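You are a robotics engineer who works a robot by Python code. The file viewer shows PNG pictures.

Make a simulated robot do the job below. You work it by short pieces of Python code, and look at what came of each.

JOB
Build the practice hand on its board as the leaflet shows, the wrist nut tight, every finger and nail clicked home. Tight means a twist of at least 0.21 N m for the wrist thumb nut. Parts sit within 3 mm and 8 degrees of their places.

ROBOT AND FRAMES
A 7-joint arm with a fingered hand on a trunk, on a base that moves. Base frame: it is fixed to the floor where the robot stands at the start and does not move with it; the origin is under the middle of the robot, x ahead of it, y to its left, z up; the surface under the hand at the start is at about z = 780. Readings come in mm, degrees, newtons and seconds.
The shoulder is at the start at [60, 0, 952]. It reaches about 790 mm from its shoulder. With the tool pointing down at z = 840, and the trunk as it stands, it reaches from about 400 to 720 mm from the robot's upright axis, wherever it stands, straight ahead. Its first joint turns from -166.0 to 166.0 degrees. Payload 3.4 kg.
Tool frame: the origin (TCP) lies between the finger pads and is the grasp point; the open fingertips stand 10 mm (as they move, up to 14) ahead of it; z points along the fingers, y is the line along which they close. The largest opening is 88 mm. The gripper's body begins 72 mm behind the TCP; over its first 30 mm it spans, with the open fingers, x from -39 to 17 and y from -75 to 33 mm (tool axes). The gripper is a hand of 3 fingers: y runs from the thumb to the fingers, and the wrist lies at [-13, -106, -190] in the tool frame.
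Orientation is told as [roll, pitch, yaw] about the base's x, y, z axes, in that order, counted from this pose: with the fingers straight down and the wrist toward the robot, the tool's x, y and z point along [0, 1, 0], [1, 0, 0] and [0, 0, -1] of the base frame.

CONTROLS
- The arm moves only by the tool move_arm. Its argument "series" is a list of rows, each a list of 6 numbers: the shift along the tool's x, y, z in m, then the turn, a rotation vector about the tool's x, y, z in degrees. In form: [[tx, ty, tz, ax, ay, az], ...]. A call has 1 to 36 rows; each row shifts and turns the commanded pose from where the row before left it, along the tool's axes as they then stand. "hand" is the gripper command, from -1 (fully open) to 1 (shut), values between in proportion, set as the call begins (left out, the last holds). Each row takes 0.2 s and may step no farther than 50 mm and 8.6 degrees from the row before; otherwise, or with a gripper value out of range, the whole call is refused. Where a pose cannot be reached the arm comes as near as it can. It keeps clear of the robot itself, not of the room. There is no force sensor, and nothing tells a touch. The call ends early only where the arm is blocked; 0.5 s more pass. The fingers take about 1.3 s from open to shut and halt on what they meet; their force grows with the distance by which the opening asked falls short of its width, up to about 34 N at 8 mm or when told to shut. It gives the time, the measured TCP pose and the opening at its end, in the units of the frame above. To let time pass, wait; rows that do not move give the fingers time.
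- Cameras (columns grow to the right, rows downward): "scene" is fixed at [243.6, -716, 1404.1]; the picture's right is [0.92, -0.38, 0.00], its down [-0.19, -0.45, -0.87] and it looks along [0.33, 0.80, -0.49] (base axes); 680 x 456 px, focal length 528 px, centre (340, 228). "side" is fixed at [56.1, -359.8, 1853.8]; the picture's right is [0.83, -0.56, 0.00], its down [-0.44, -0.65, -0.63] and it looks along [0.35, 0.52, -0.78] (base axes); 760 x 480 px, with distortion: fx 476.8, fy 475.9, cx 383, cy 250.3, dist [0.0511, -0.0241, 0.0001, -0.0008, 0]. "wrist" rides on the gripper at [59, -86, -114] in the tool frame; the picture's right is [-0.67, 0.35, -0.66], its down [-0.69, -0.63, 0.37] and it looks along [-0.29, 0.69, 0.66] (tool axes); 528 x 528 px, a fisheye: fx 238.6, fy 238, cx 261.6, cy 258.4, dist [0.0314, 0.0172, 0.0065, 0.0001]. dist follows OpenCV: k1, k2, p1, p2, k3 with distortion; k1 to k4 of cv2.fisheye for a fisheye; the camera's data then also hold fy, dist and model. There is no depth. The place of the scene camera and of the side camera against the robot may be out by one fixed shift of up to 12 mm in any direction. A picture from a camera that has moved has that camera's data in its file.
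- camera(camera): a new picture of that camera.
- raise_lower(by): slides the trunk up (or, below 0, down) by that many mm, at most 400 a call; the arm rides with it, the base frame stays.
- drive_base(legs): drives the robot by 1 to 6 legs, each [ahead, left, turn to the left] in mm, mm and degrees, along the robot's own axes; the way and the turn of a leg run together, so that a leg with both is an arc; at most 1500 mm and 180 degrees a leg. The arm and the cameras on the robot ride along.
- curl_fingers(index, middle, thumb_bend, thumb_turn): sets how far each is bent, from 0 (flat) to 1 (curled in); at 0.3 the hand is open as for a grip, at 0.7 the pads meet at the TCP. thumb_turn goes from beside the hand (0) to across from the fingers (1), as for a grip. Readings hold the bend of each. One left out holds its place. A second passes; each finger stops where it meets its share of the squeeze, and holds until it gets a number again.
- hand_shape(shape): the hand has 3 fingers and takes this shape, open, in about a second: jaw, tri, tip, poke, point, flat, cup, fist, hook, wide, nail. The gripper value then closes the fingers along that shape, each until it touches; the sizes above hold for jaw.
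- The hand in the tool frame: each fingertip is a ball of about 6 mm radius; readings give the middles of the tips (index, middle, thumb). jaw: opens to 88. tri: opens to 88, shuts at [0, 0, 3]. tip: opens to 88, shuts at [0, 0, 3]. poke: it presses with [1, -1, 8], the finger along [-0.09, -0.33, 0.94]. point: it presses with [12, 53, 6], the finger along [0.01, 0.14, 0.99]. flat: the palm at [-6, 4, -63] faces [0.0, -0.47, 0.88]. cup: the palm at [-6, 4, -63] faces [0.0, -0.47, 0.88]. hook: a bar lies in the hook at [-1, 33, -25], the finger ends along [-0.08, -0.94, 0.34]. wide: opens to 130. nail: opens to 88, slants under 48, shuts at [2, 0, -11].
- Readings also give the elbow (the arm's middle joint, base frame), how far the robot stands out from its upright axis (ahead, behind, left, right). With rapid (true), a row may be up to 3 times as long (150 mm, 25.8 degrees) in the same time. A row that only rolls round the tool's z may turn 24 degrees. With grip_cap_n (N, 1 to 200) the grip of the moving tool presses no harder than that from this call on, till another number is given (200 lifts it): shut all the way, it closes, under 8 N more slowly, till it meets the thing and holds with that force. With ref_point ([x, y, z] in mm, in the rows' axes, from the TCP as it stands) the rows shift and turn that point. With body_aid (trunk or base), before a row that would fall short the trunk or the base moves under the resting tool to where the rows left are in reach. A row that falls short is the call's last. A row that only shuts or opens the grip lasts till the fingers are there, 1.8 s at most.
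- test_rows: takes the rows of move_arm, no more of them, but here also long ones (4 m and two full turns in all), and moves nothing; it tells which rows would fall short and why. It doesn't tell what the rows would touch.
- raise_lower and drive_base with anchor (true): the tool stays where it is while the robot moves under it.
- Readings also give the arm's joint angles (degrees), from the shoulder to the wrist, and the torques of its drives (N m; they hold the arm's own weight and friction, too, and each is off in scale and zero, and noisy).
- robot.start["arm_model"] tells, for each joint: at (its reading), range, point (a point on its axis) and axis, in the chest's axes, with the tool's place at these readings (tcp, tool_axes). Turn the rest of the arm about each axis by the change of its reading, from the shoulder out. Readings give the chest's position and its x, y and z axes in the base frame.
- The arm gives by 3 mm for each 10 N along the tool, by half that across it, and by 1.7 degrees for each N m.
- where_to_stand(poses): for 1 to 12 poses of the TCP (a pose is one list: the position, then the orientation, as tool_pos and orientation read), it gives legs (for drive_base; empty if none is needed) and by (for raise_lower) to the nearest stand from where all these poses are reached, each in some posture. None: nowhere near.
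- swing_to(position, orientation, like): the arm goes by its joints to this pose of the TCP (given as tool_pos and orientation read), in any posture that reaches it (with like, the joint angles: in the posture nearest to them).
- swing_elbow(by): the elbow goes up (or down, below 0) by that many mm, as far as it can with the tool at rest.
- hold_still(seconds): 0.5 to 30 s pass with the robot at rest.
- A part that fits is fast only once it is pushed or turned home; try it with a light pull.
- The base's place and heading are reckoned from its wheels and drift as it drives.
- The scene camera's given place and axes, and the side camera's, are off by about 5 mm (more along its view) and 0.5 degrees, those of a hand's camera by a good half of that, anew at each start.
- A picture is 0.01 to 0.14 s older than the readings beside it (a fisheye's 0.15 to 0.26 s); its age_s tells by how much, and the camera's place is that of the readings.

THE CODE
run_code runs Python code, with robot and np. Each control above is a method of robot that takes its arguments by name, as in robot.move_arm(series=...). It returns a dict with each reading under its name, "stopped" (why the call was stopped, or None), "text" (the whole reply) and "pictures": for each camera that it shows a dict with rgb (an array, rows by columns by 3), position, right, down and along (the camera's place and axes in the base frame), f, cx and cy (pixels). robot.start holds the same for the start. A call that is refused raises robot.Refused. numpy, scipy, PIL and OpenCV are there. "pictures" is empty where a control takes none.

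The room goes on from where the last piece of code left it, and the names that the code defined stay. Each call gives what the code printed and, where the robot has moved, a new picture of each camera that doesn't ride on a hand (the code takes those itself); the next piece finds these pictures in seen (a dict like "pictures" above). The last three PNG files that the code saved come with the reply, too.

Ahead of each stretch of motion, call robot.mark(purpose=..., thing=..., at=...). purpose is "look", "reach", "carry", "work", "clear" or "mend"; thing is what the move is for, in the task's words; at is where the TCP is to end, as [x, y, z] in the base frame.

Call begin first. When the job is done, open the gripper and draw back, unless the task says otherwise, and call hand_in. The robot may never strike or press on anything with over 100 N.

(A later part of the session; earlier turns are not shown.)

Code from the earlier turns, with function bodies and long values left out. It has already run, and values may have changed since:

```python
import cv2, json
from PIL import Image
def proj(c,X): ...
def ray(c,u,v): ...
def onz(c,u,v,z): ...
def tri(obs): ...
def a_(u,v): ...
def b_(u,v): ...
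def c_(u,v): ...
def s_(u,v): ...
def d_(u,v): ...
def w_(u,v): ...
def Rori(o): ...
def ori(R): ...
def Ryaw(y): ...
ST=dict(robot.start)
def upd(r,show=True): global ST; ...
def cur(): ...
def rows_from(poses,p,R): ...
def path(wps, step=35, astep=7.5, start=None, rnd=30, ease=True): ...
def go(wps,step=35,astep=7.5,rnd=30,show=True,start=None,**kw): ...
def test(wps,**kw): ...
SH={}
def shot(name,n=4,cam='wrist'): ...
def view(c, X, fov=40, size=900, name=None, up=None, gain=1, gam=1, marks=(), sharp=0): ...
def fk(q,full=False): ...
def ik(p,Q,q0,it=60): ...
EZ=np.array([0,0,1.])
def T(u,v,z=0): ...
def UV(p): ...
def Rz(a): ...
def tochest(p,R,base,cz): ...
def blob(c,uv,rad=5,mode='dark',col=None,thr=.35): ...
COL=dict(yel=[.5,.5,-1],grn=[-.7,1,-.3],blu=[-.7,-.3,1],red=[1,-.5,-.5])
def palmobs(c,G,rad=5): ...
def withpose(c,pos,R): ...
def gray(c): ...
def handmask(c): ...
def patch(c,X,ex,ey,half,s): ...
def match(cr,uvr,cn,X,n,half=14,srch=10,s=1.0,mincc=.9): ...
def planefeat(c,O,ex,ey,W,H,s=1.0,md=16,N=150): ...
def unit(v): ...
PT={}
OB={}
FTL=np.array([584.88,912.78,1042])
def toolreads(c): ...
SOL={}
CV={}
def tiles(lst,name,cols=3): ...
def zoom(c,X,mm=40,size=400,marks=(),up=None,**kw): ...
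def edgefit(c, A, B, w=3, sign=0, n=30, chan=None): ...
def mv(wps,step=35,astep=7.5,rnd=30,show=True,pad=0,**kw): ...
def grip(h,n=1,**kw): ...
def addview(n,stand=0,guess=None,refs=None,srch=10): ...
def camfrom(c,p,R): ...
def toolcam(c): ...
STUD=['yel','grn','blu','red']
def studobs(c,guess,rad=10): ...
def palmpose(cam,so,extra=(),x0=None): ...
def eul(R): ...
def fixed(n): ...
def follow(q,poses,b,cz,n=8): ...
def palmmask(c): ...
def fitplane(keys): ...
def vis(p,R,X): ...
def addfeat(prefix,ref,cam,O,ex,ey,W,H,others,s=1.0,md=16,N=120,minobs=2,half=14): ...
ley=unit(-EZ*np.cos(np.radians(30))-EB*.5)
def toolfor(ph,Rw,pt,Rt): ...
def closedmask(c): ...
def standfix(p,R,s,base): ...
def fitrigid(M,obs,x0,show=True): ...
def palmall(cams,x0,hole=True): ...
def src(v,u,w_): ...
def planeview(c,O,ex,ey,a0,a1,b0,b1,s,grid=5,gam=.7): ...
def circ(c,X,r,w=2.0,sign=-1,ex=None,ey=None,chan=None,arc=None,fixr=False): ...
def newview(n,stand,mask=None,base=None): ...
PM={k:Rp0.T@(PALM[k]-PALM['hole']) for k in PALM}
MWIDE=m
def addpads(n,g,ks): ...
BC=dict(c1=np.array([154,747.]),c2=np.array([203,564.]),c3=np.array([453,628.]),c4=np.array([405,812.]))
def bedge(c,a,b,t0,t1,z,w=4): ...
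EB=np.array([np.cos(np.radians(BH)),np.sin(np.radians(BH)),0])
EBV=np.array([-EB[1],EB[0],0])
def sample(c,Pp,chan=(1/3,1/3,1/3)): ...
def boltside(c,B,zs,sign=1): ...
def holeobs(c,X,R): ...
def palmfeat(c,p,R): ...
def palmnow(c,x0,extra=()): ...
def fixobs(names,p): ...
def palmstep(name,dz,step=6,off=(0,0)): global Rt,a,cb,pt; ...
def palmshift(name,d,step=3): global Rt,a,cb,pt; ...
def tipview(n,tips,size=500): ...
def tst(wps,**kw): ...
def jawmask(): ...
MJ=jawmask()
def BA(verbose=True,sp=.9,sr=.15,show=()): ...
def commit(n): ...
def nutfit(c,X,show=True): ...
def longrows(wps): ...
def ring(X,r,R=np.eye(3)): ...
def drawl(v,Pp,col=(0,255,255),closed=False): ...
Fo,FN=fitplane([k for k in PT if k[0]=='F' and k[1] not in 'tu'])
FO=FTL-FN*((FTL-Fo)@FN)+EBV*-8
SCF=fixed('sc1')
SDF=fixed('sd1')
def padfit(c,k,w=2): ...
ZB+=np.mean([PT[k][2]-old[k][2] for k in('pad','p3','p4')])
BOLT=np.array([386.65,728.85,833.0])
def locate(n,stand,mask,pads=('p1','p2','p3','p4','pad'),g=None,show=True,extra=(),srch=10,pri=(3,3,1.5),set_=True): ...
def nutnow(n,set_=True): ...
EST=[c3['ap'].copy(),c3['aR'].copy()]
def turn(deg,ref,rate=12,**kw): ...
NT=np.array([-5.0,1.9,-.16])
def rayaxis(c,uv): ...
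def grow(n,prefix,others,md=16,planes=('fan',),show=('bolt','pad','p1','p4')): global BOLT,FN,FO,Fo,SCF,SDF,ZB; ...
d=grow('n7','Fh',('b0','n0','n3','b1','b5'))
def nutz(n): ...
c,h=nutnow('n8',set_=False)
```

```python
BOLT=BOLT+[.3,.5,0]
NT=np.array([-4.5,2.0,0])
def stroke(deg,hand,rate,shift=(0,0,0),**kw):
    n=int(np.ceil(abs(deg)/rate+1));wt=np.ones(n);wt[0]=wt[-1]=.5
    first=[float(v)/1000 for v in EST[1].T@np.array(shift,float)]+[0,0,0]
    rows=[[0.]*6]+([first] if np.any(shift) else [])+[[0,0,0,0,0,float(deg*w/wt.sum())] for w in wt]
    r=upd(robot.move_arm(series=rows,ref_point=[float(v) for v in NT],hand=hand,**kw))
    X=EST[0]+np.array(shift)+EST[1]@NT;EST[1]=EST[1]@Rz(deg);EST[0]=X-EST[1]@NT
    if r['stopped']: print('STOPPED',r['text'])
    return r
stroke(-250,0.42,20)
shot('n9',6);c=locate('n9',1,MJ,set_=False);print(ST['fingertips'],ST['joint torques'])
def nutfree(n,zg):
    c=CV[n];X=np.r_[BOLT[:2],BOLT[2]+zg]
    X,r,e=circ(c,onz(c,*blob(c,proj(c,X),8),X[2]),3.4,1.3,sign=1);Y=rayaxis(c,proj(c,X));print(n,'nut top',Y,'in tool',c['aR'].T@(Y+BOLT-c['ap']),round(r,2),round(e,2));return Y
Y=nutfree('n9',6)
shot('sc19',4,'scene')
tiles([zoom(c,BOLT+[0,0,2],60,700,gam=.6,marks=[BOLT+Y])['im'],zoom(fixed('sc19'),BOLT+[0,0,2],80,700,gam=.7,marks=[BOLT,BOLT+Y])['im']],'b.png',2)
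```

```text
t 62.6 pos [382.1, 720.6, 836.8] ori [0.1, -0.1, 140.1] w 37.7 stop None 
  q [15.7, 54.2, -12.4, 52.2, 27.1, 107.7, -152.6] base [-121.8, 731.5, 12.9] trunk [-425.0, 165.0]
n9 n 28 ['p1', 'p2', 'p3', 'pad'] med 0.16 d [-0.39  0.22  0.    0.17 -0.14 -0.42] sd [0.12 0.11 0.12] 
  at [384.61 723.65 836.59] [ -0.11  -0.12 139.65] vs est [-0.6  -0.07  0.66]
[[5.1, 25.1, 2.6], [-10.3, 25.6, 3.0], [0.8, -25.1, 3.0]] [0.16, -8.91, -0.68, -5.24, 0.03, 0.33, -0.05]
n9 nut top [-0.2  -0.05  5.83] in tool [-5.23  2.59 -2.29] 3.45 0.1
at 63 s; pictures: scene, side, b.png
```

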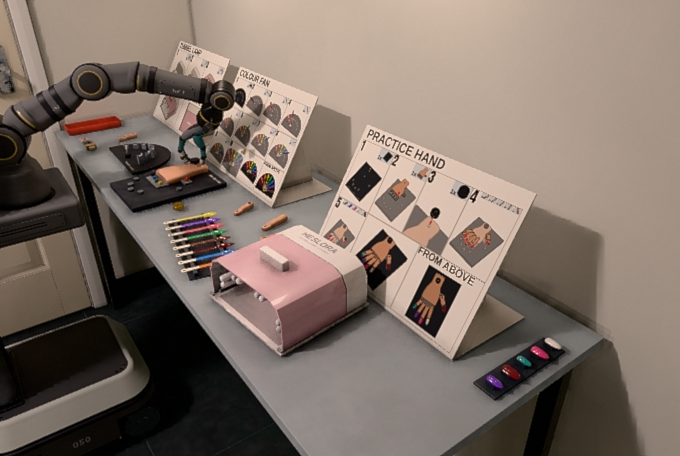

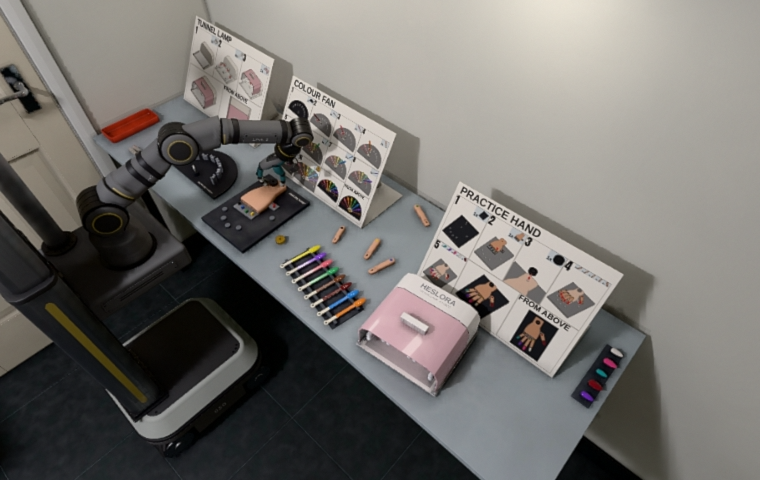

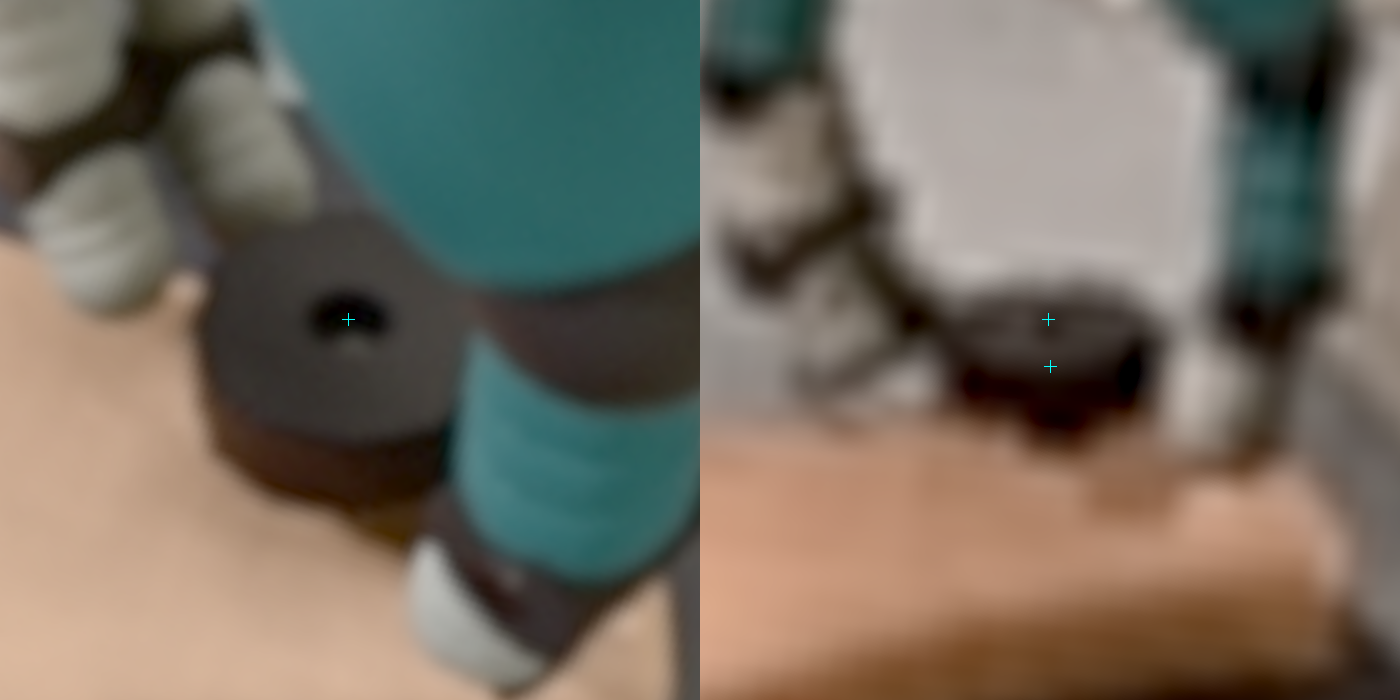

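```python
def boardchk(tag):
    shot('sc_'+tag,4,'scene');shot('sd_'+tag,4,'side');out=[]
    for n,r in(('sc_'+tag,'sc13'),('sd_'+tag,'sd13')):
        for k in('p1','p4','pad'):
            q=proj(fixed(n),PT[k]);out.append(np.round(np.array(blob(SH[n],q,4,'bright'))-blob(SH[r],q,4,'bright'),1).tolist())
    print('pad shifts px',out)
stroke(250,1,14,grip_cap_n=8);print(ST['fingertips'],ST['joint torques'])
boardchk('a')
stroke(-250,0.42,20)
shot('n10',6);c=locate('n10',1,MJ,set_=False);Y=nutfree('n10',5)
tiles([zoom(CV[n],BOLT+[0,0,2],60,700,gam=.6,marks=[BOLT+Y])['im'] for n in('n9','n10')],'b.png',2)
```

```text
t 68.0 pos [389.7, 724.7, 836.1] ori [0.6, -0.1, -109.8] w 20.2 stop None 
  q [-40.6, 70.3, -82.0, 78.6, 31.9, 84.7, 90.1] base [-121.8, 731.5, 12.9] trunk [-425.0, 165.0]
[[6.5, 11.7, 2.9], [-9.1, 18.7, 3.0], [0.2, -15.0, 2.6]] [-1.26, -7.37, -5.95, -1.2, -0.39, 0.91, -0.14]
pad shifts px [[-2.9, -1.7], [-0.0, 0.0], [0.2, -0.2], [-0.0, 0.0], [-0.0, 0.0], [0.0, -0.1]]
t 72.7 pos [381.0, 721.1, 837.7] ori [0.2, -0.1, 140.2] w 38.0 stop None 
  q [16.6, 54.2, -10.5, 51.9, 25.8, 107.7, -151.9] base [-121.8, 731.5, 12.9] trunk [-425.0, 165.0]
n10 n 28 ['p1', 'p2', 'p3', 'pad'] med 0.15 d [ 0.31  0.01 -0.69  0.23 -0.08 -0.46] sd [0.11 0.1  0.1 ] 
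  at [384.62 723.71 836.54] [  0.01  -0.25 139.69] vs est [-0.59 -0.01  0.61]
n10 nut top [-0.17 -0.05  4.95] in tool [-5.2   2.54 -1.47] 3.45 0.12
at 73 s; pictures: scene, side, b.png
```

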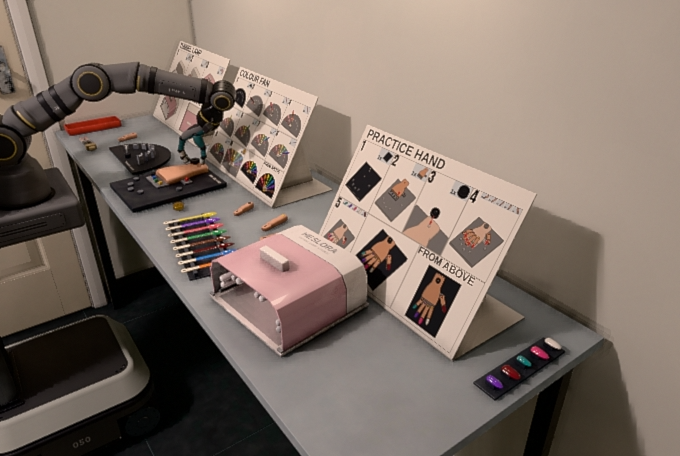

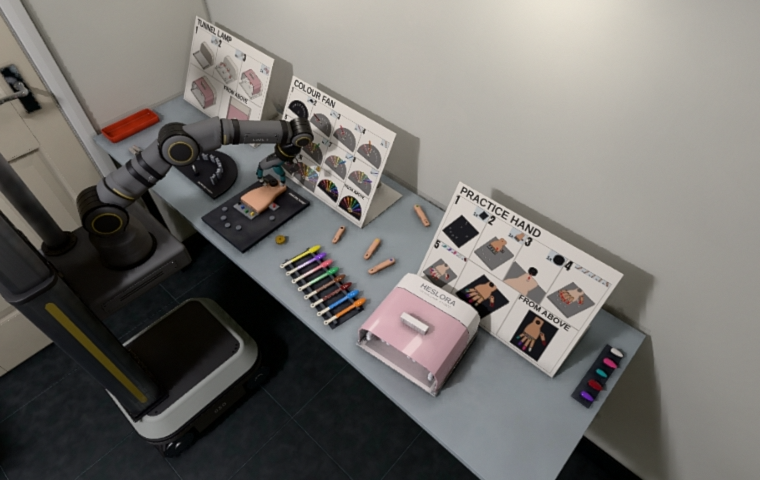

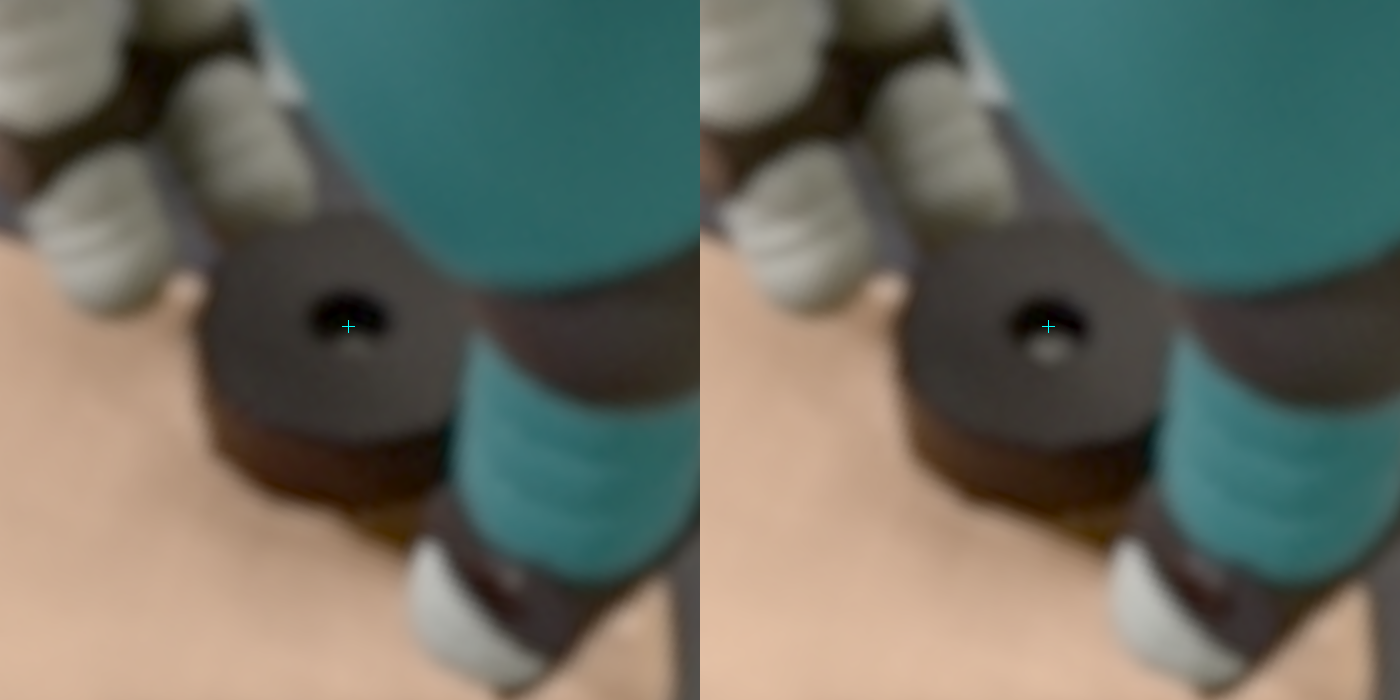

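```python
def nutedge(n,zg):
    c=CV[n];a=unit(np.r_[(BOLT-c['position'])[:2],0]);nn=np.array([-a[1],a[0],0]);zs=np.arange(-3.5,3.5,.05);out=[]
    for zc,sg,chan in((zg,1,(0,.3,.7)),(zg-9.3,-1,(1,0,0))):
        I=0
        for an in np.radians(np.arange(-5,50,3)):
            I=I+sample(c,(BOLT+13*(-a*np.cos(an)+nn*np.sin(an))+(zc+zs)[:,None]*EZ)[None],chan)[0]
        g=np.gradient(cv2.GaussianBlur(I[None],(0,0),4)[0])*sg;g=np.clip(g-.6*g.max(),0,None);out.append(round(float(zc+(g*zs).sum()/g.sum()),2))
    return out
def palmyaw(n):
    c=CV[n];o=[]
    for k in STUD:
        X=BOLT+[0,0,-10.5]+Rz(106)@PM[k];Y=onz(c,*blob(c,proj(c,X),7,'col',COL[k]),X[2]);o.append(round(106+np.degrees(np.cross(X-BOLT,Y-BOLT)[2]/np.linalg.norm((X-BOLT)[:2])**2),2))
    return [float(v) for v in o]
for n,z in(('n9',5.8),('n10',5)): print(n,nutedge(n,z),palmyaw(n))
def cycle(name,zg,dz=-.8,cap=8):
    stroke(250,1,14,grip_cap_n=cap);print(ST['fingertips'],ST['joint torques'])
    stroke(-250,0.42,20,shift=(0,0,dz))
    shot(name,6);c=locate(name,1,MJ,set_=False);Y=nutfree(name,zg);print(nutedge(name,zg),palmyaw(name))
cycle('n11',4.2)
tiles([zoom(CV[n],BOLT+[0,0,2],60,700,gam=.6)['im'] for n in('n10','n11')],'b.png',2)
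```

```text
n9 [5.73, -4.47] [106.31, 106.15, 106.36, 106.04]
n10 [5.1, -5.36] [106.32, 106.21, 106.42, 106.09]
t 78.3 pos [387.5, 726.2, 836.8] ori [0.2, -0.4, -110.0] w 20.0 stop None 
  q [-40.4, 69.6, -80.8, 78.6, 30.8, 84.6, 90.6] base [-121.8, 731.5, 12.9] trunk [-425.0, 165.0]
[[5.5, 13.9, 3.2], [-10.0, 18.3, 2.8], [0.4, -16.0, 2.3]] [0.03, -7.42, -6.5, -2.24, -0.46, 0.56, -0.05]
t 83.4 pos [381.1, 720.1, 836.0] ori [-0.1, 0.0, 140.5] w 38.0 stop None 
  q [18.5, 53.9, -6.3, 52.2, 23.0, 106.9, -151.0] base [-121.8, 731.5, 12.9] trunk [-425.0, 165.0]
n11 n 27 ['p1', 'p2', 'pad'] med 0.13 d [-0.26  0.47 -0.6   0.14  0.02 -0.64] sd [0.11 0.12 0.13] 
  at [384.48 723.29 835.7 ] [ -0.12  -0.16 139.74] vs est [-0.73 -0.43  0.57]
n11 nut top [-0.15 -0.04  4.45] in tool [-5.63  2.69 -1.79] 3.4 0.16
[4.52, -5.97] [106.31, 106.12, 106.43, 106.04]
at 83 s; pictures: scene, side, b.png
```

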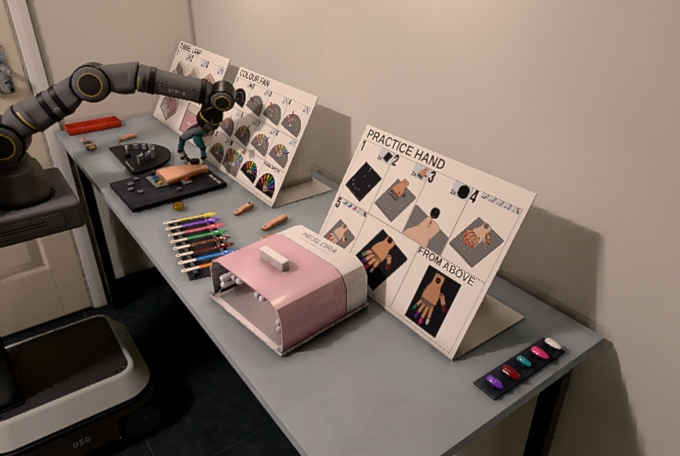

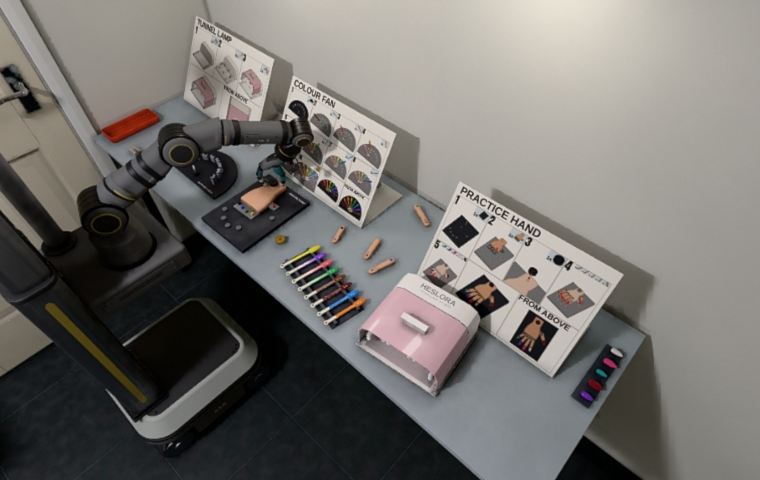

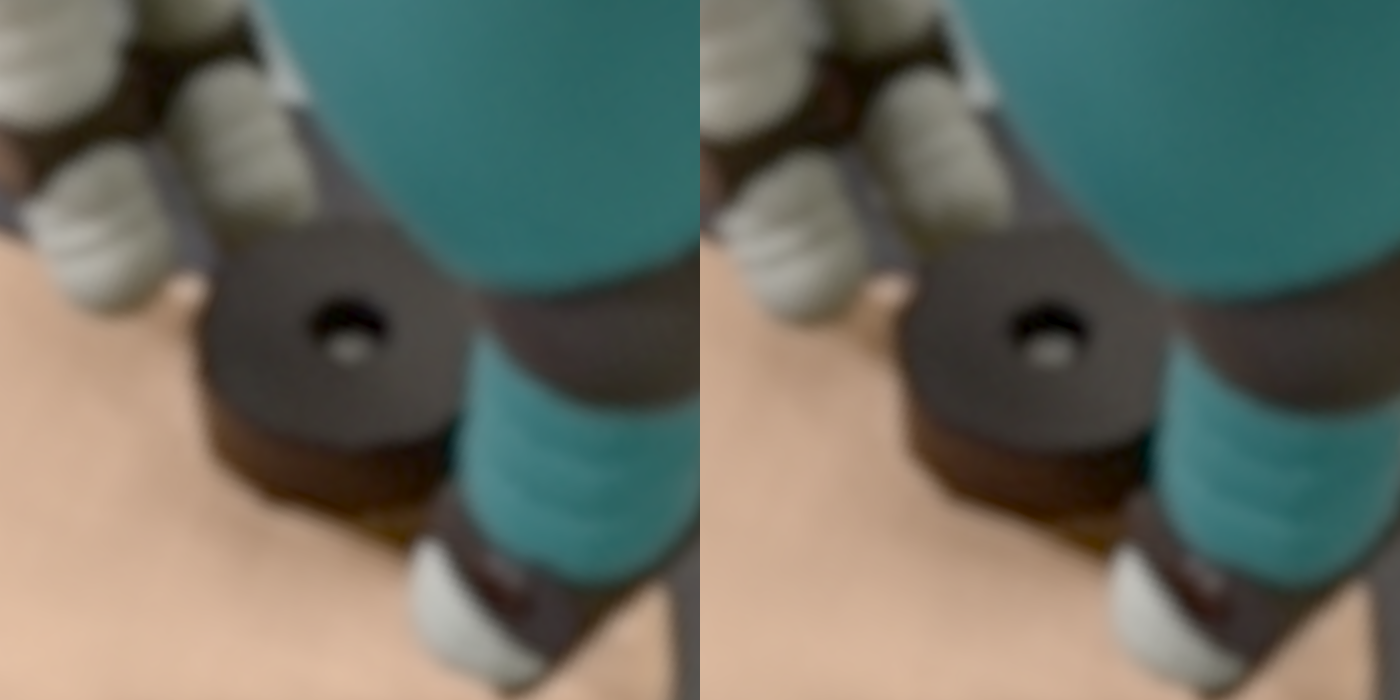

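```python
BC={k:v+[1.3,-1.2] for k,v in BC.items()}
def ang(c,A,B,w=3): r=edgefit(c,A,B,w);return round(r[2],2),round(r[3],2)
def BP(u,v,z): return np.r_[BOLT[:2],0]+u*EB+v*EBV+[0,0,z]
def PP(x,t,z,yaw=106.2): return np.r_[BOLT[:2],0]+Rz(yaw)@[x,t,0]+[0,0,z]
for n in('n11','n3','n7','b10'):
    c=CV[n];print(n,'board right',ang(c,BP(-180,-110.5,795),BP(20,-110.5,795)) if n!='n7' else ang(c,BP(-100,-110.5,795),BP(20,-110.5,795)),'plate front',ang(c,PP(-35,127.3,803),PP(35,127.3,803)))
Image.fromarray(planeview(CV['n11'],np.r_[BOLT[:2],804],-EBV,EB,-95,120,-230,45,4.5,10)).save('a.png')
```

```text
n11 board right (14.54, 0.13) plate front (107.97, 1.14)
n3 board right (14.45, 0.07) plate front (108.71, 1.19)
n7 board right (14.76, 0.13) plate front (107.34, 0.39)
b10 board right (14.64, 0.06) plate front (106.04, 0.03)
at 83 s; pictures: a.png
```

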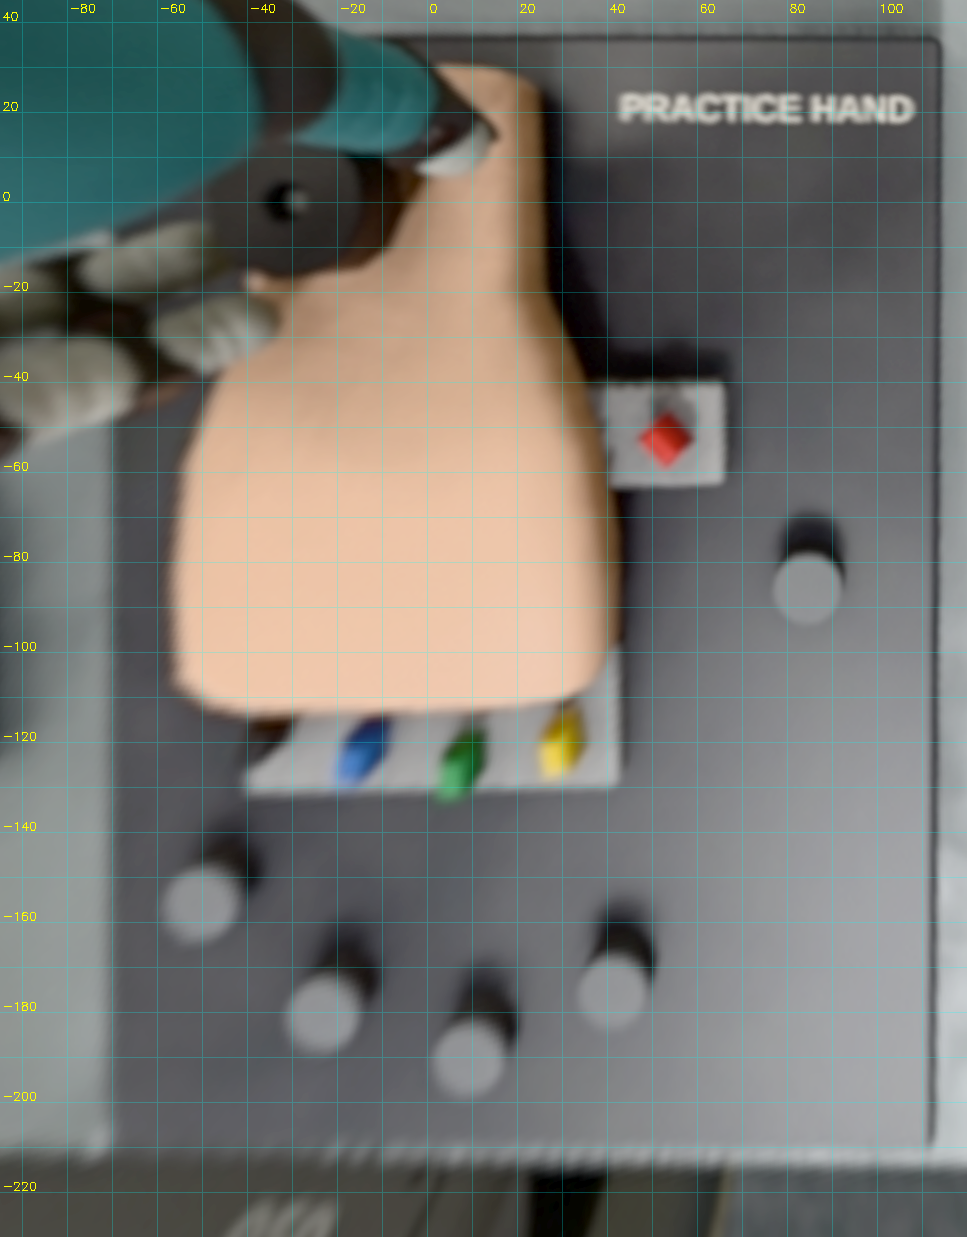

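```python
BH=14.6;EB=np.array([np.cos(np.radians(BH)),np.sin(np.radians(BH)),0]);EBV=np.array([-EB[1],EB[0],0])
NUTCMD=[EST[0].copy(),EST[1].copy()];off=CV['n11']['ap']-EST[0];print(off)
tgt=BP(-86,10.2,807)
robot.mark(purpose='work',thing='palm',at=[float(v) for v in tgt])
mv([(EST[0]+[0,0,22],EST[1]),(BP(-80,3,850),104.6),(BP(-86,4,825),104.6),(BP(-86,4.5,807),104.6)],step=22,astep=7,rnd=10,hand=-0.62)
shot('q0',4);c=locate('q0',1,MWIDE);print(ST['fingertips'])
def plate(n,yaw=106): c=CV[n];return ang(c,PP(-35,127.3,803,yaw),PP(35,127.3,803,yaw),2.5)
print(palmyaw('q0'),plate('q0'),'tool lateral',(c['ap']-BOLT)@EBV)
zoom(c,c['ap']+c['aR']@[0,-50,0],70,800,gam=.7,name='a.png');
```

```text
[-0.73 -0.43  0.57]
t 85.8 pos [296.3, 709.5, 808.2] ori [0.0, 0.0, 104.8] w 104.0 stop None 
  q [20.2, 29.3, -13.7, 99.6, 36.7, 79.1, -141.4] base [-121.8, 731.5, 12.9] trunk [-425.0, 165.0]
q0 n 38 ['p1', 'p2', 'p3', 'p4', 'pad'] med 0.12 d [ 1.06 -0.5   0.8  -0.03  0.11  0.01] sd [0.06 0.06 0.1 ] 
  at [301.11 711.23 809.22] [  0.17  -0.02 104.79] vs est [-0.76 -0.8   2.22]
[[6.0, 57.7, -2.4], [-9.4, 59.4, -1.2], [-0.3, -58.7, -2.8]]
[106.08, 106.0, 106.16, 106.55] (105.99, 0.04) tool lateral 3.913434622872525
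at 86 s; pictures: scene, side, a.png
```

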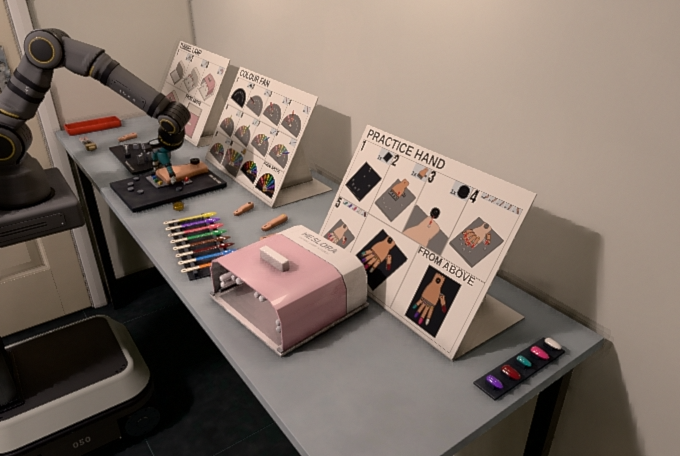

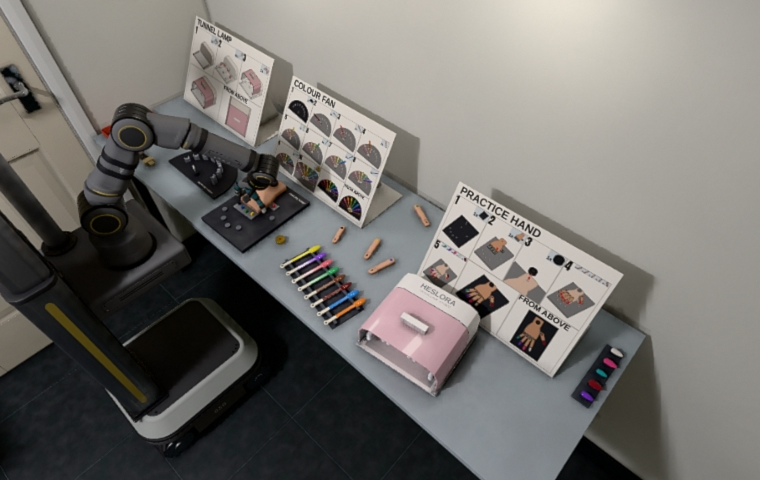

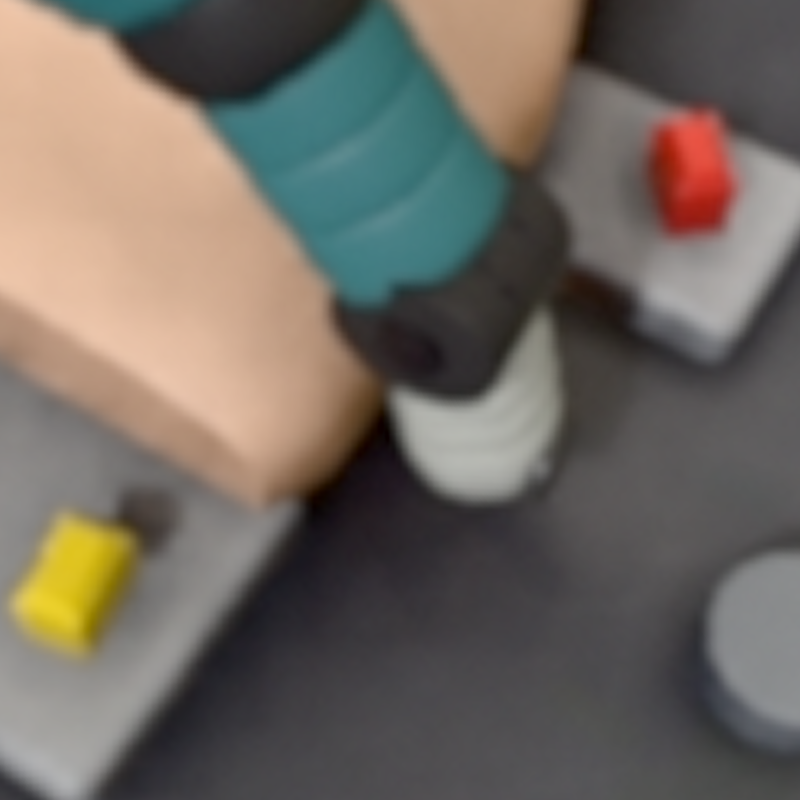

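```python
mv([(EST[0]+5.3*EBV,EST[1])],step=3)
shot('q1',4);c=locate('q1',1,MWIDE);print(ST['fingertips'],ST['joint torques'])
print(palmyaw('q1'),plate('q1',105.3),'tool lateral',(c['ap']-BOLT)@EBV)
```

```text
t 87.0 pos [296.3, 714.3, 808.8] ori [0.0, -0.1, 105.0] w 104.2 stop None 
  q [19.7, 28.9, -13.4, 100.3, 36.8, 78.6, -141.0] base [-121.8, 731.5, 12.9] trunk [-425.0, 165.0]
q1 n 39 ['p1', 'p2', 'p3', 'p4', 'pad'] med 0.16 d [ 1.26 -0.03 -0.49 -0.1   0.07 -0.07] sd [0.06 0.06 0.09] 
  at [300.12 716.72 808.06] [  0.19   0.03 104.86] vs est [ 0.35  0.36 -1.16]
[[6.0, 57.7, -2.4], [-9.4, 59.4, -1.2], [-0.3, -58.7, -2.8]] [0.38, -6.85, -0.46, -4.03, 0.2, 0.24, -0.05]
[105.13, 105.07, 105.25, 105.57] (105.57, 0.13) tool lateral 9.477768125280589
at 87 s; pictures: scene, side
```

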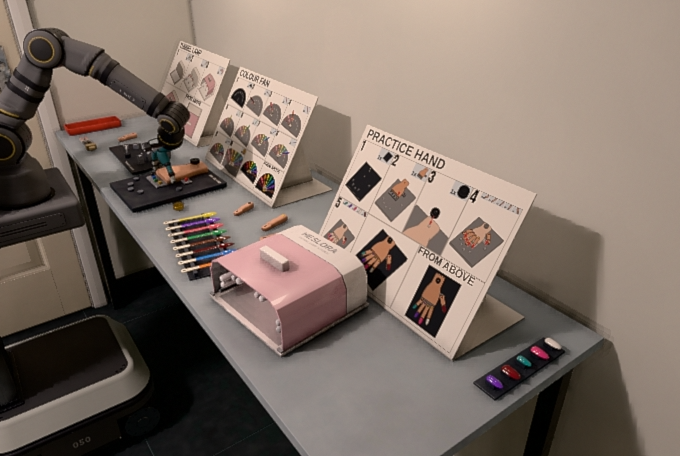

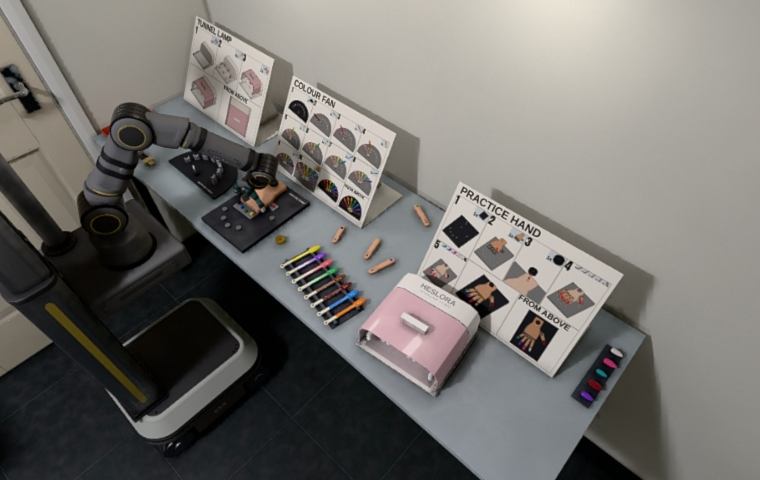

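```python
mv([(EST[0]+.65*EBV,EST[1])],step=3)
shot('q2',4);c=locate('q2',1,MWIDE)
print(palmyaw('q2'),plate('q2',104.8),'tool lateral',(c['ap']-BOLT)@EBV)
R_=Ryaw(140);tp=BOLT+[0,0,2.2]-R_@np.array([-4.8,2.2,0])
robot.mark(purpose='reach',thing='wrist thumb nut',at=[float(v) for v in tp])
mv([(EST[0]-3*EBV+[0,0,4],EST[1]),(BP(-82,5,848),106),(tp+[0,0,24],136)],step=22,astep=7,rnd=8)
mv([(tp+[0,0,16],140),(tp,140)],step=10,rnd=4,hand=0.42)
shot('n12',6);c=locate('n12',1,MJ);Y=nutfree('n12',4.4);print(nutedge('n12',4.4),palmyaw('n12'))
```

```text
t 87.3 pos [296.3, 714.5, 808.8] ori [0.0, -0.1, 105.0] w 104.4 stop None 
  q [19.7, 28.9, -13.4, 100.3, 36.8, 78.5, -141.0] base [-121.8, 731.5, 12.9] trunk [-425.0, 165.0]
q2 n 41 ['p1', 'p2', 'p3', 'p4', 'pad'] med 0.16 d [ 1.14 -0.22 -0.7  -0.08  0.05 -0.07] sd [0.06 0.06 0.09] 
  at [299.99 716.72 807.84] [  0.16   0.03 104.86] vs est [ 0.03 -0.63 -0.22]
[105.08, 105.06, 105.26, 105.58] (104.76, 0.02) tool lateral 9.510380371345049
t 89.6 pos [381.5, 721.2, 858.3] ori [0.2, 0.0, 135.7] w 104.3 stop None 
  q [18.8, 51.5, -7.2, 52.0, 25.6, 108.2, -146.3] base [-121.8, 731.5, 12.9] trunk [-425.0, 165.0]
t 91.1 pos [380.8, 721.7, 835.5] ori [0.3, -0.1, 140.1] w 42.2 stop None 
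  q [18.2, 53.9, -6.7, 52.2, 23.3, 106.9, -150.5] base [-121.8, 731.5, 12.9] trunk [-425.0, 165.0]
n12 n 28 ['p1', 'p2', 'p3', 'pad'] med 0.15 d [ 0.31  0.21 -0.23  0.17 -0.05 -0.07] sd [0.12 0.1  0.1 ] 
  at [384.6  724.25 835.52] [  0.19  -0.18 139.93] vs est [-0.22 -0.01  0.25]
n12 nut top [-0.25 -0.07  4.09] in tool [-4.73  2.2  -1.64] 3.57 0.1
[4.22, -6.13] [105.32, 105.13, 105.39, 105.1]
at 91 s; pictures: scene, side
```

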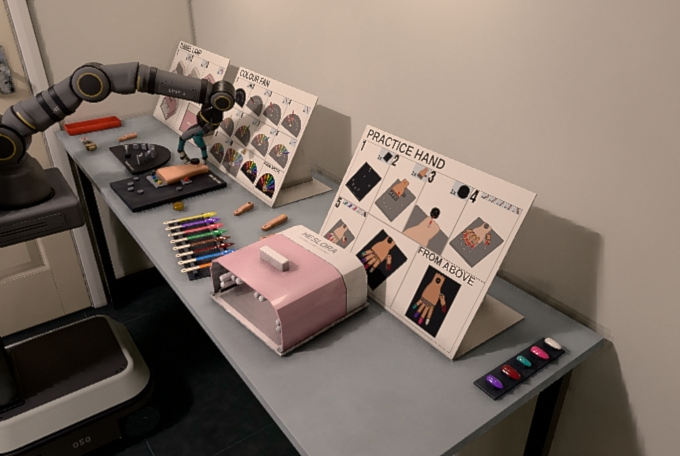

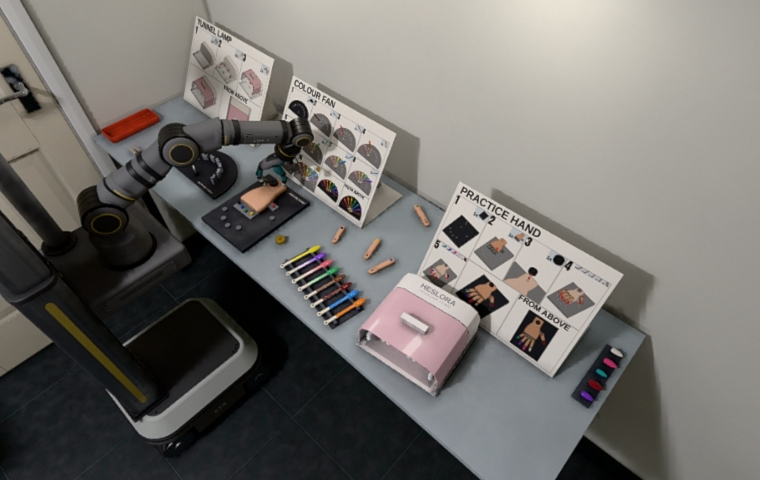

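```python
NT=np.array([-4.7,2.1,0])
cycle('n13',3.5,dz=-.6)
shot('sc20',6,'scene')
tiles([zoom(CV['n13'],BOLT+[0,0,2],60,700,gam=.6)['im'],zoom(fixed('sc20'),BOLT+[0,0,-2],60,700,gam=.6)['im']],'b.png',2)
```

```text
t 96.6 pos [387.8, 725.6, 835.6] ori [0.3, -0.3, -110.0] w 19.4 stop None 
  q [-39.4, 66.1, -76.3, 78.2, 26.1, 83.2, 93.9] base [-121.8, 731.5, 12.9] trunk [-425.0, 165.0]
[[5.0, 13.8, 2.4], [-9.4, 19.3, 4.2], [1.0, -14.2, 2.2]] [-0.91, -7.28, -4.95, -2.88, -0.01, 0.7, -0.09]
t 101.6 pos [379.8, 721.7, 834.4] ori [0.3, 0.2, 139.9] w 38.1 stop None 
  q [21.2, 53.5, -0.5, 52.8, 19.3, 105.6, -148.6] base [-121.8, 731.5, 12.9] trunk [-425.0, 165.0]
n13 n 27 ['p1', 'p2', 'p3'] med 0.10 d [ 1.17 -0.5  -0.29  0.23 -0.06 -0.25] sd [0.13 0.11 0.11] 
  at [384.72 724.08 834.55] [  0.06   0.02 139.58] vs est [ 0.12 -0.17 -0.37]
n13 nut top [0.04 0.01 5.19] in tool [-5.02  2.25 -3.71] 2.22 0.27
[3.63, -6.74] [106.46, 106.27, 106.48, 106.33]
at 102 s; pictures: scene, side, b.png
```

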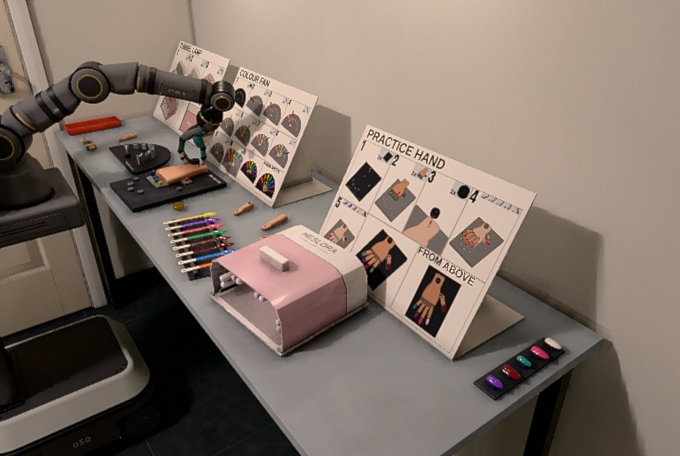

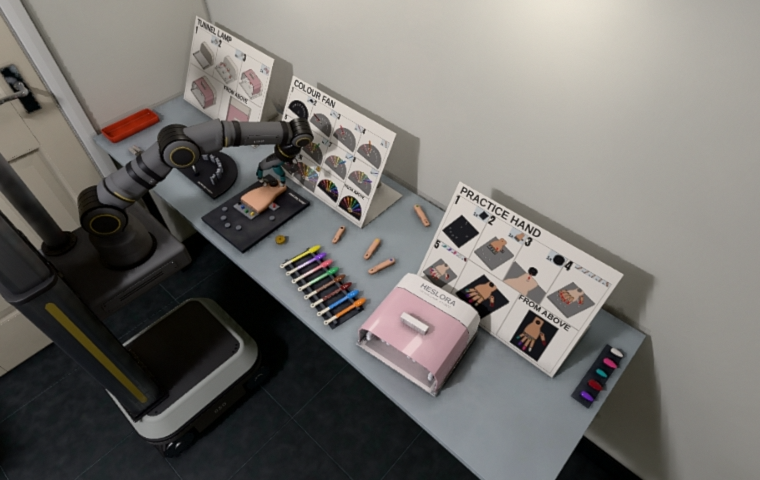

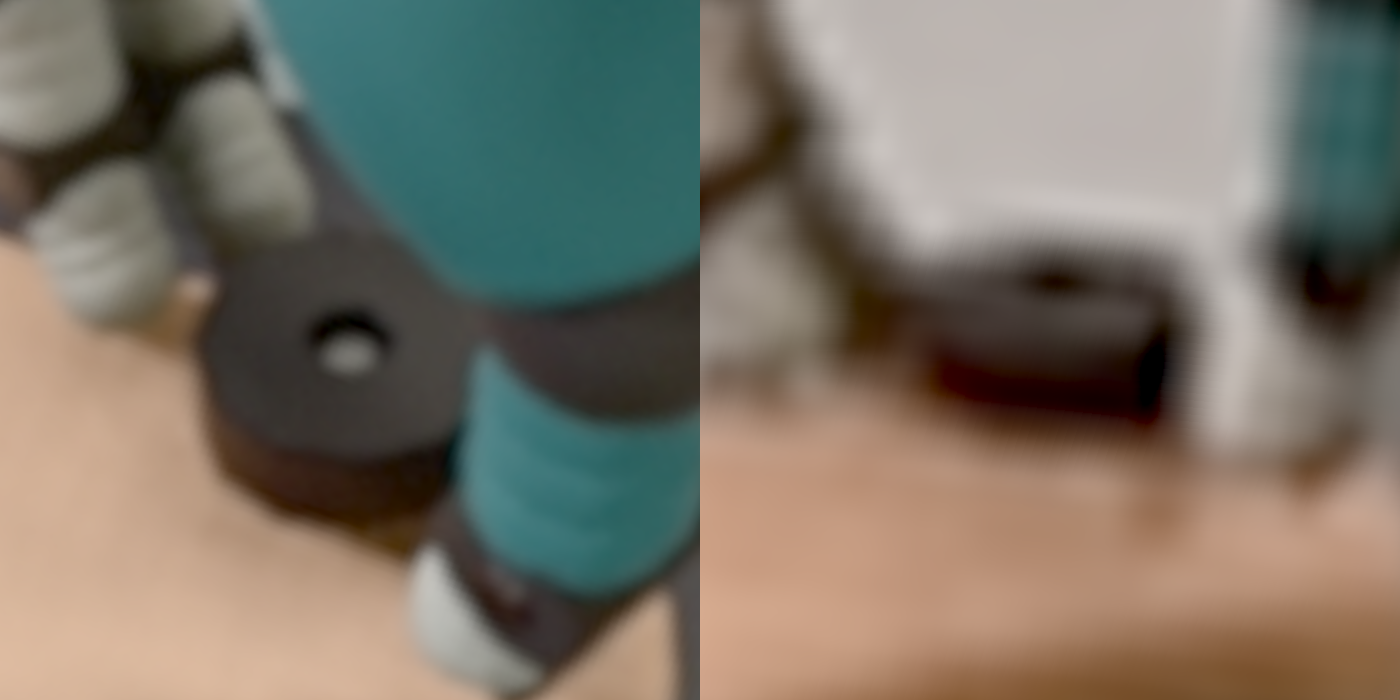

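```python
robot.mark(purpose='work',thing='wrist thumb nut',at=[float(v) for v in EST[0]+[0,0,2]])
mv([(EST[0]+[0,0,2.0],EST[1])],step=3,show=False)
def cycle(name,zg,dz=0,cap=8):
    stroke(250,1,14,grip_cap_n=cap);print(ST['fingertips'],ST['joint torques'])
    shot(name+'s',4,'side');cs=fixed(name+'s')
    o=[]
    for k in STUD[:3]:
        X=BOLT+[0,0,-10.5]+Rz(106)@PM[k];Y=onz(cs,*blob(cs,proj(cs,X),3,'col',COL[k]),X[2]);o.append(round(float(106+np.degrees(np.cross(X-BOLT,Y-BOLT)[2]/np.linalg.norm((X-BOLT)[:2])**2)),2))
    print('palm yaw (side camera)',o)
    stroke(-250,0.42,20,shift=(0,0,dz))
    shot(name,6);c=locate(name,1,MJ,set_=False);print(nutedge(name,zg),palmyaw(name))
cycle('n14',3.0)
```

```text
t 107.8 pos [389.0, 724.2, 837.1] ori [0.2, -0.1, -110.3] w 21.1 stop None 
  q [-37.9, 61.5, -70.7, 78.3, 20.1, 81.7, 97.5] base [-121.8, 731.5, 12.9] trunk [-425.0, 165.0]
[[5.2, 13.8, 2.6], [-9.8, 18.2, 3.5], [1.0, -14.9, 2.2]] [-1.52, -7.54, -4.26, -3.43, 0.11, 0.79, -0.14]
palm yaw (side camera) [106.51, 106.44, 106.72]
t 112.5 pos [380.5, 722.7, 837.8] ori [0.3, 0.2, 139.9] w 36.9 stop None 
  q [24.4, 53.5, 6.2, 52.5, 14.9, 105.3, -146.1] base [-121.8, 731.5, 12.9] trunk [-425.0, 165.0]
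n14 n 28 ['p1', 'p2', 'p3', 'pad'] med 0.14 d [ 0.96 -0.08 -0.46  0.57  0.01 -0.46] sd [0.11 0.11 0.11] 
  at [384.78 725.01 837.07] [ -0.08  -0.2  139.37] vs est [0.18 0.76 0.15]
[3.14, -7.12] [106.35, 106.21, 106.33, 106.12]
at 113 s; pictures: scene, side
```

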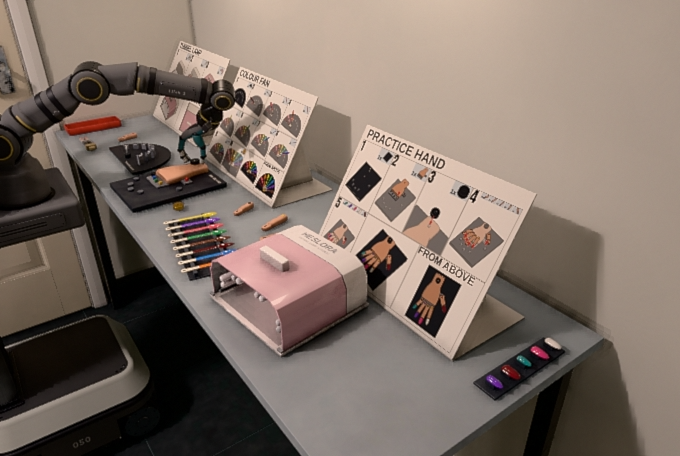

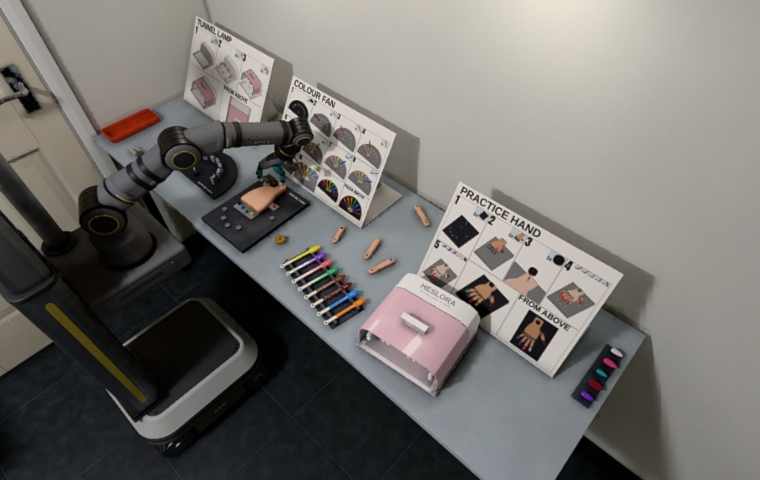

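```python
cycle('n15',2.6,dz=-.4)
tiles([zoom(CV[n],BOLT+[0,0,0],45,600,gam=.5,sharp=1)['im'] for n in('n13','n14','n15')],'b.png',3)
```

```text
t 118.1 pos [388.1, 725.1, 836.8] ori [-0.2, -0.2, -110.4] w 20.3 stop None 
  q [-35.8, 57.1, -64.6, 78.0, 13.8, 81.2, 101.3] base [-121.7, 731.5, 12.9] trunk [-425.0, 165.0]
[[6.0, 14.8, 3.2], [-9.0, 18.5, 4.2], [0.7, -15.7, 1.4]] [-1.31, -7.43, -3.73, -3.97, 0.17, 0.71, -0.06]
palm yaw (side camera) [106.55, 106.36, 106.61]
t 123.1 pos [381.5, 722.0, 837.3] ori [-0.1, 0.0, 139.8] w 37.5 stop None 
  q [27.5, 53.9, 12.3, 52.6, 11.1, 104.7, -144.4] base [-121.8, 731.5, 12.9] trunk [-425.0, 165.0]
n15 n 29 ['p1', 'p2', 'p3', 'p4', 'pad'] med 0.16 d [-0.34 -0.69 -1.01  0.04 -0.08 -0.43] sd [0.12 0.1  0.1 ] 
  at [384.8  723.9  836.43] [ -0.13   0.06 139.28] vs est [ 0.2  -0.35 -0.08]
[2.38, -7.98] [106.35, 106.25, 106.43, 106.18]
at 123 s; pictures: scene, side, b.png
```

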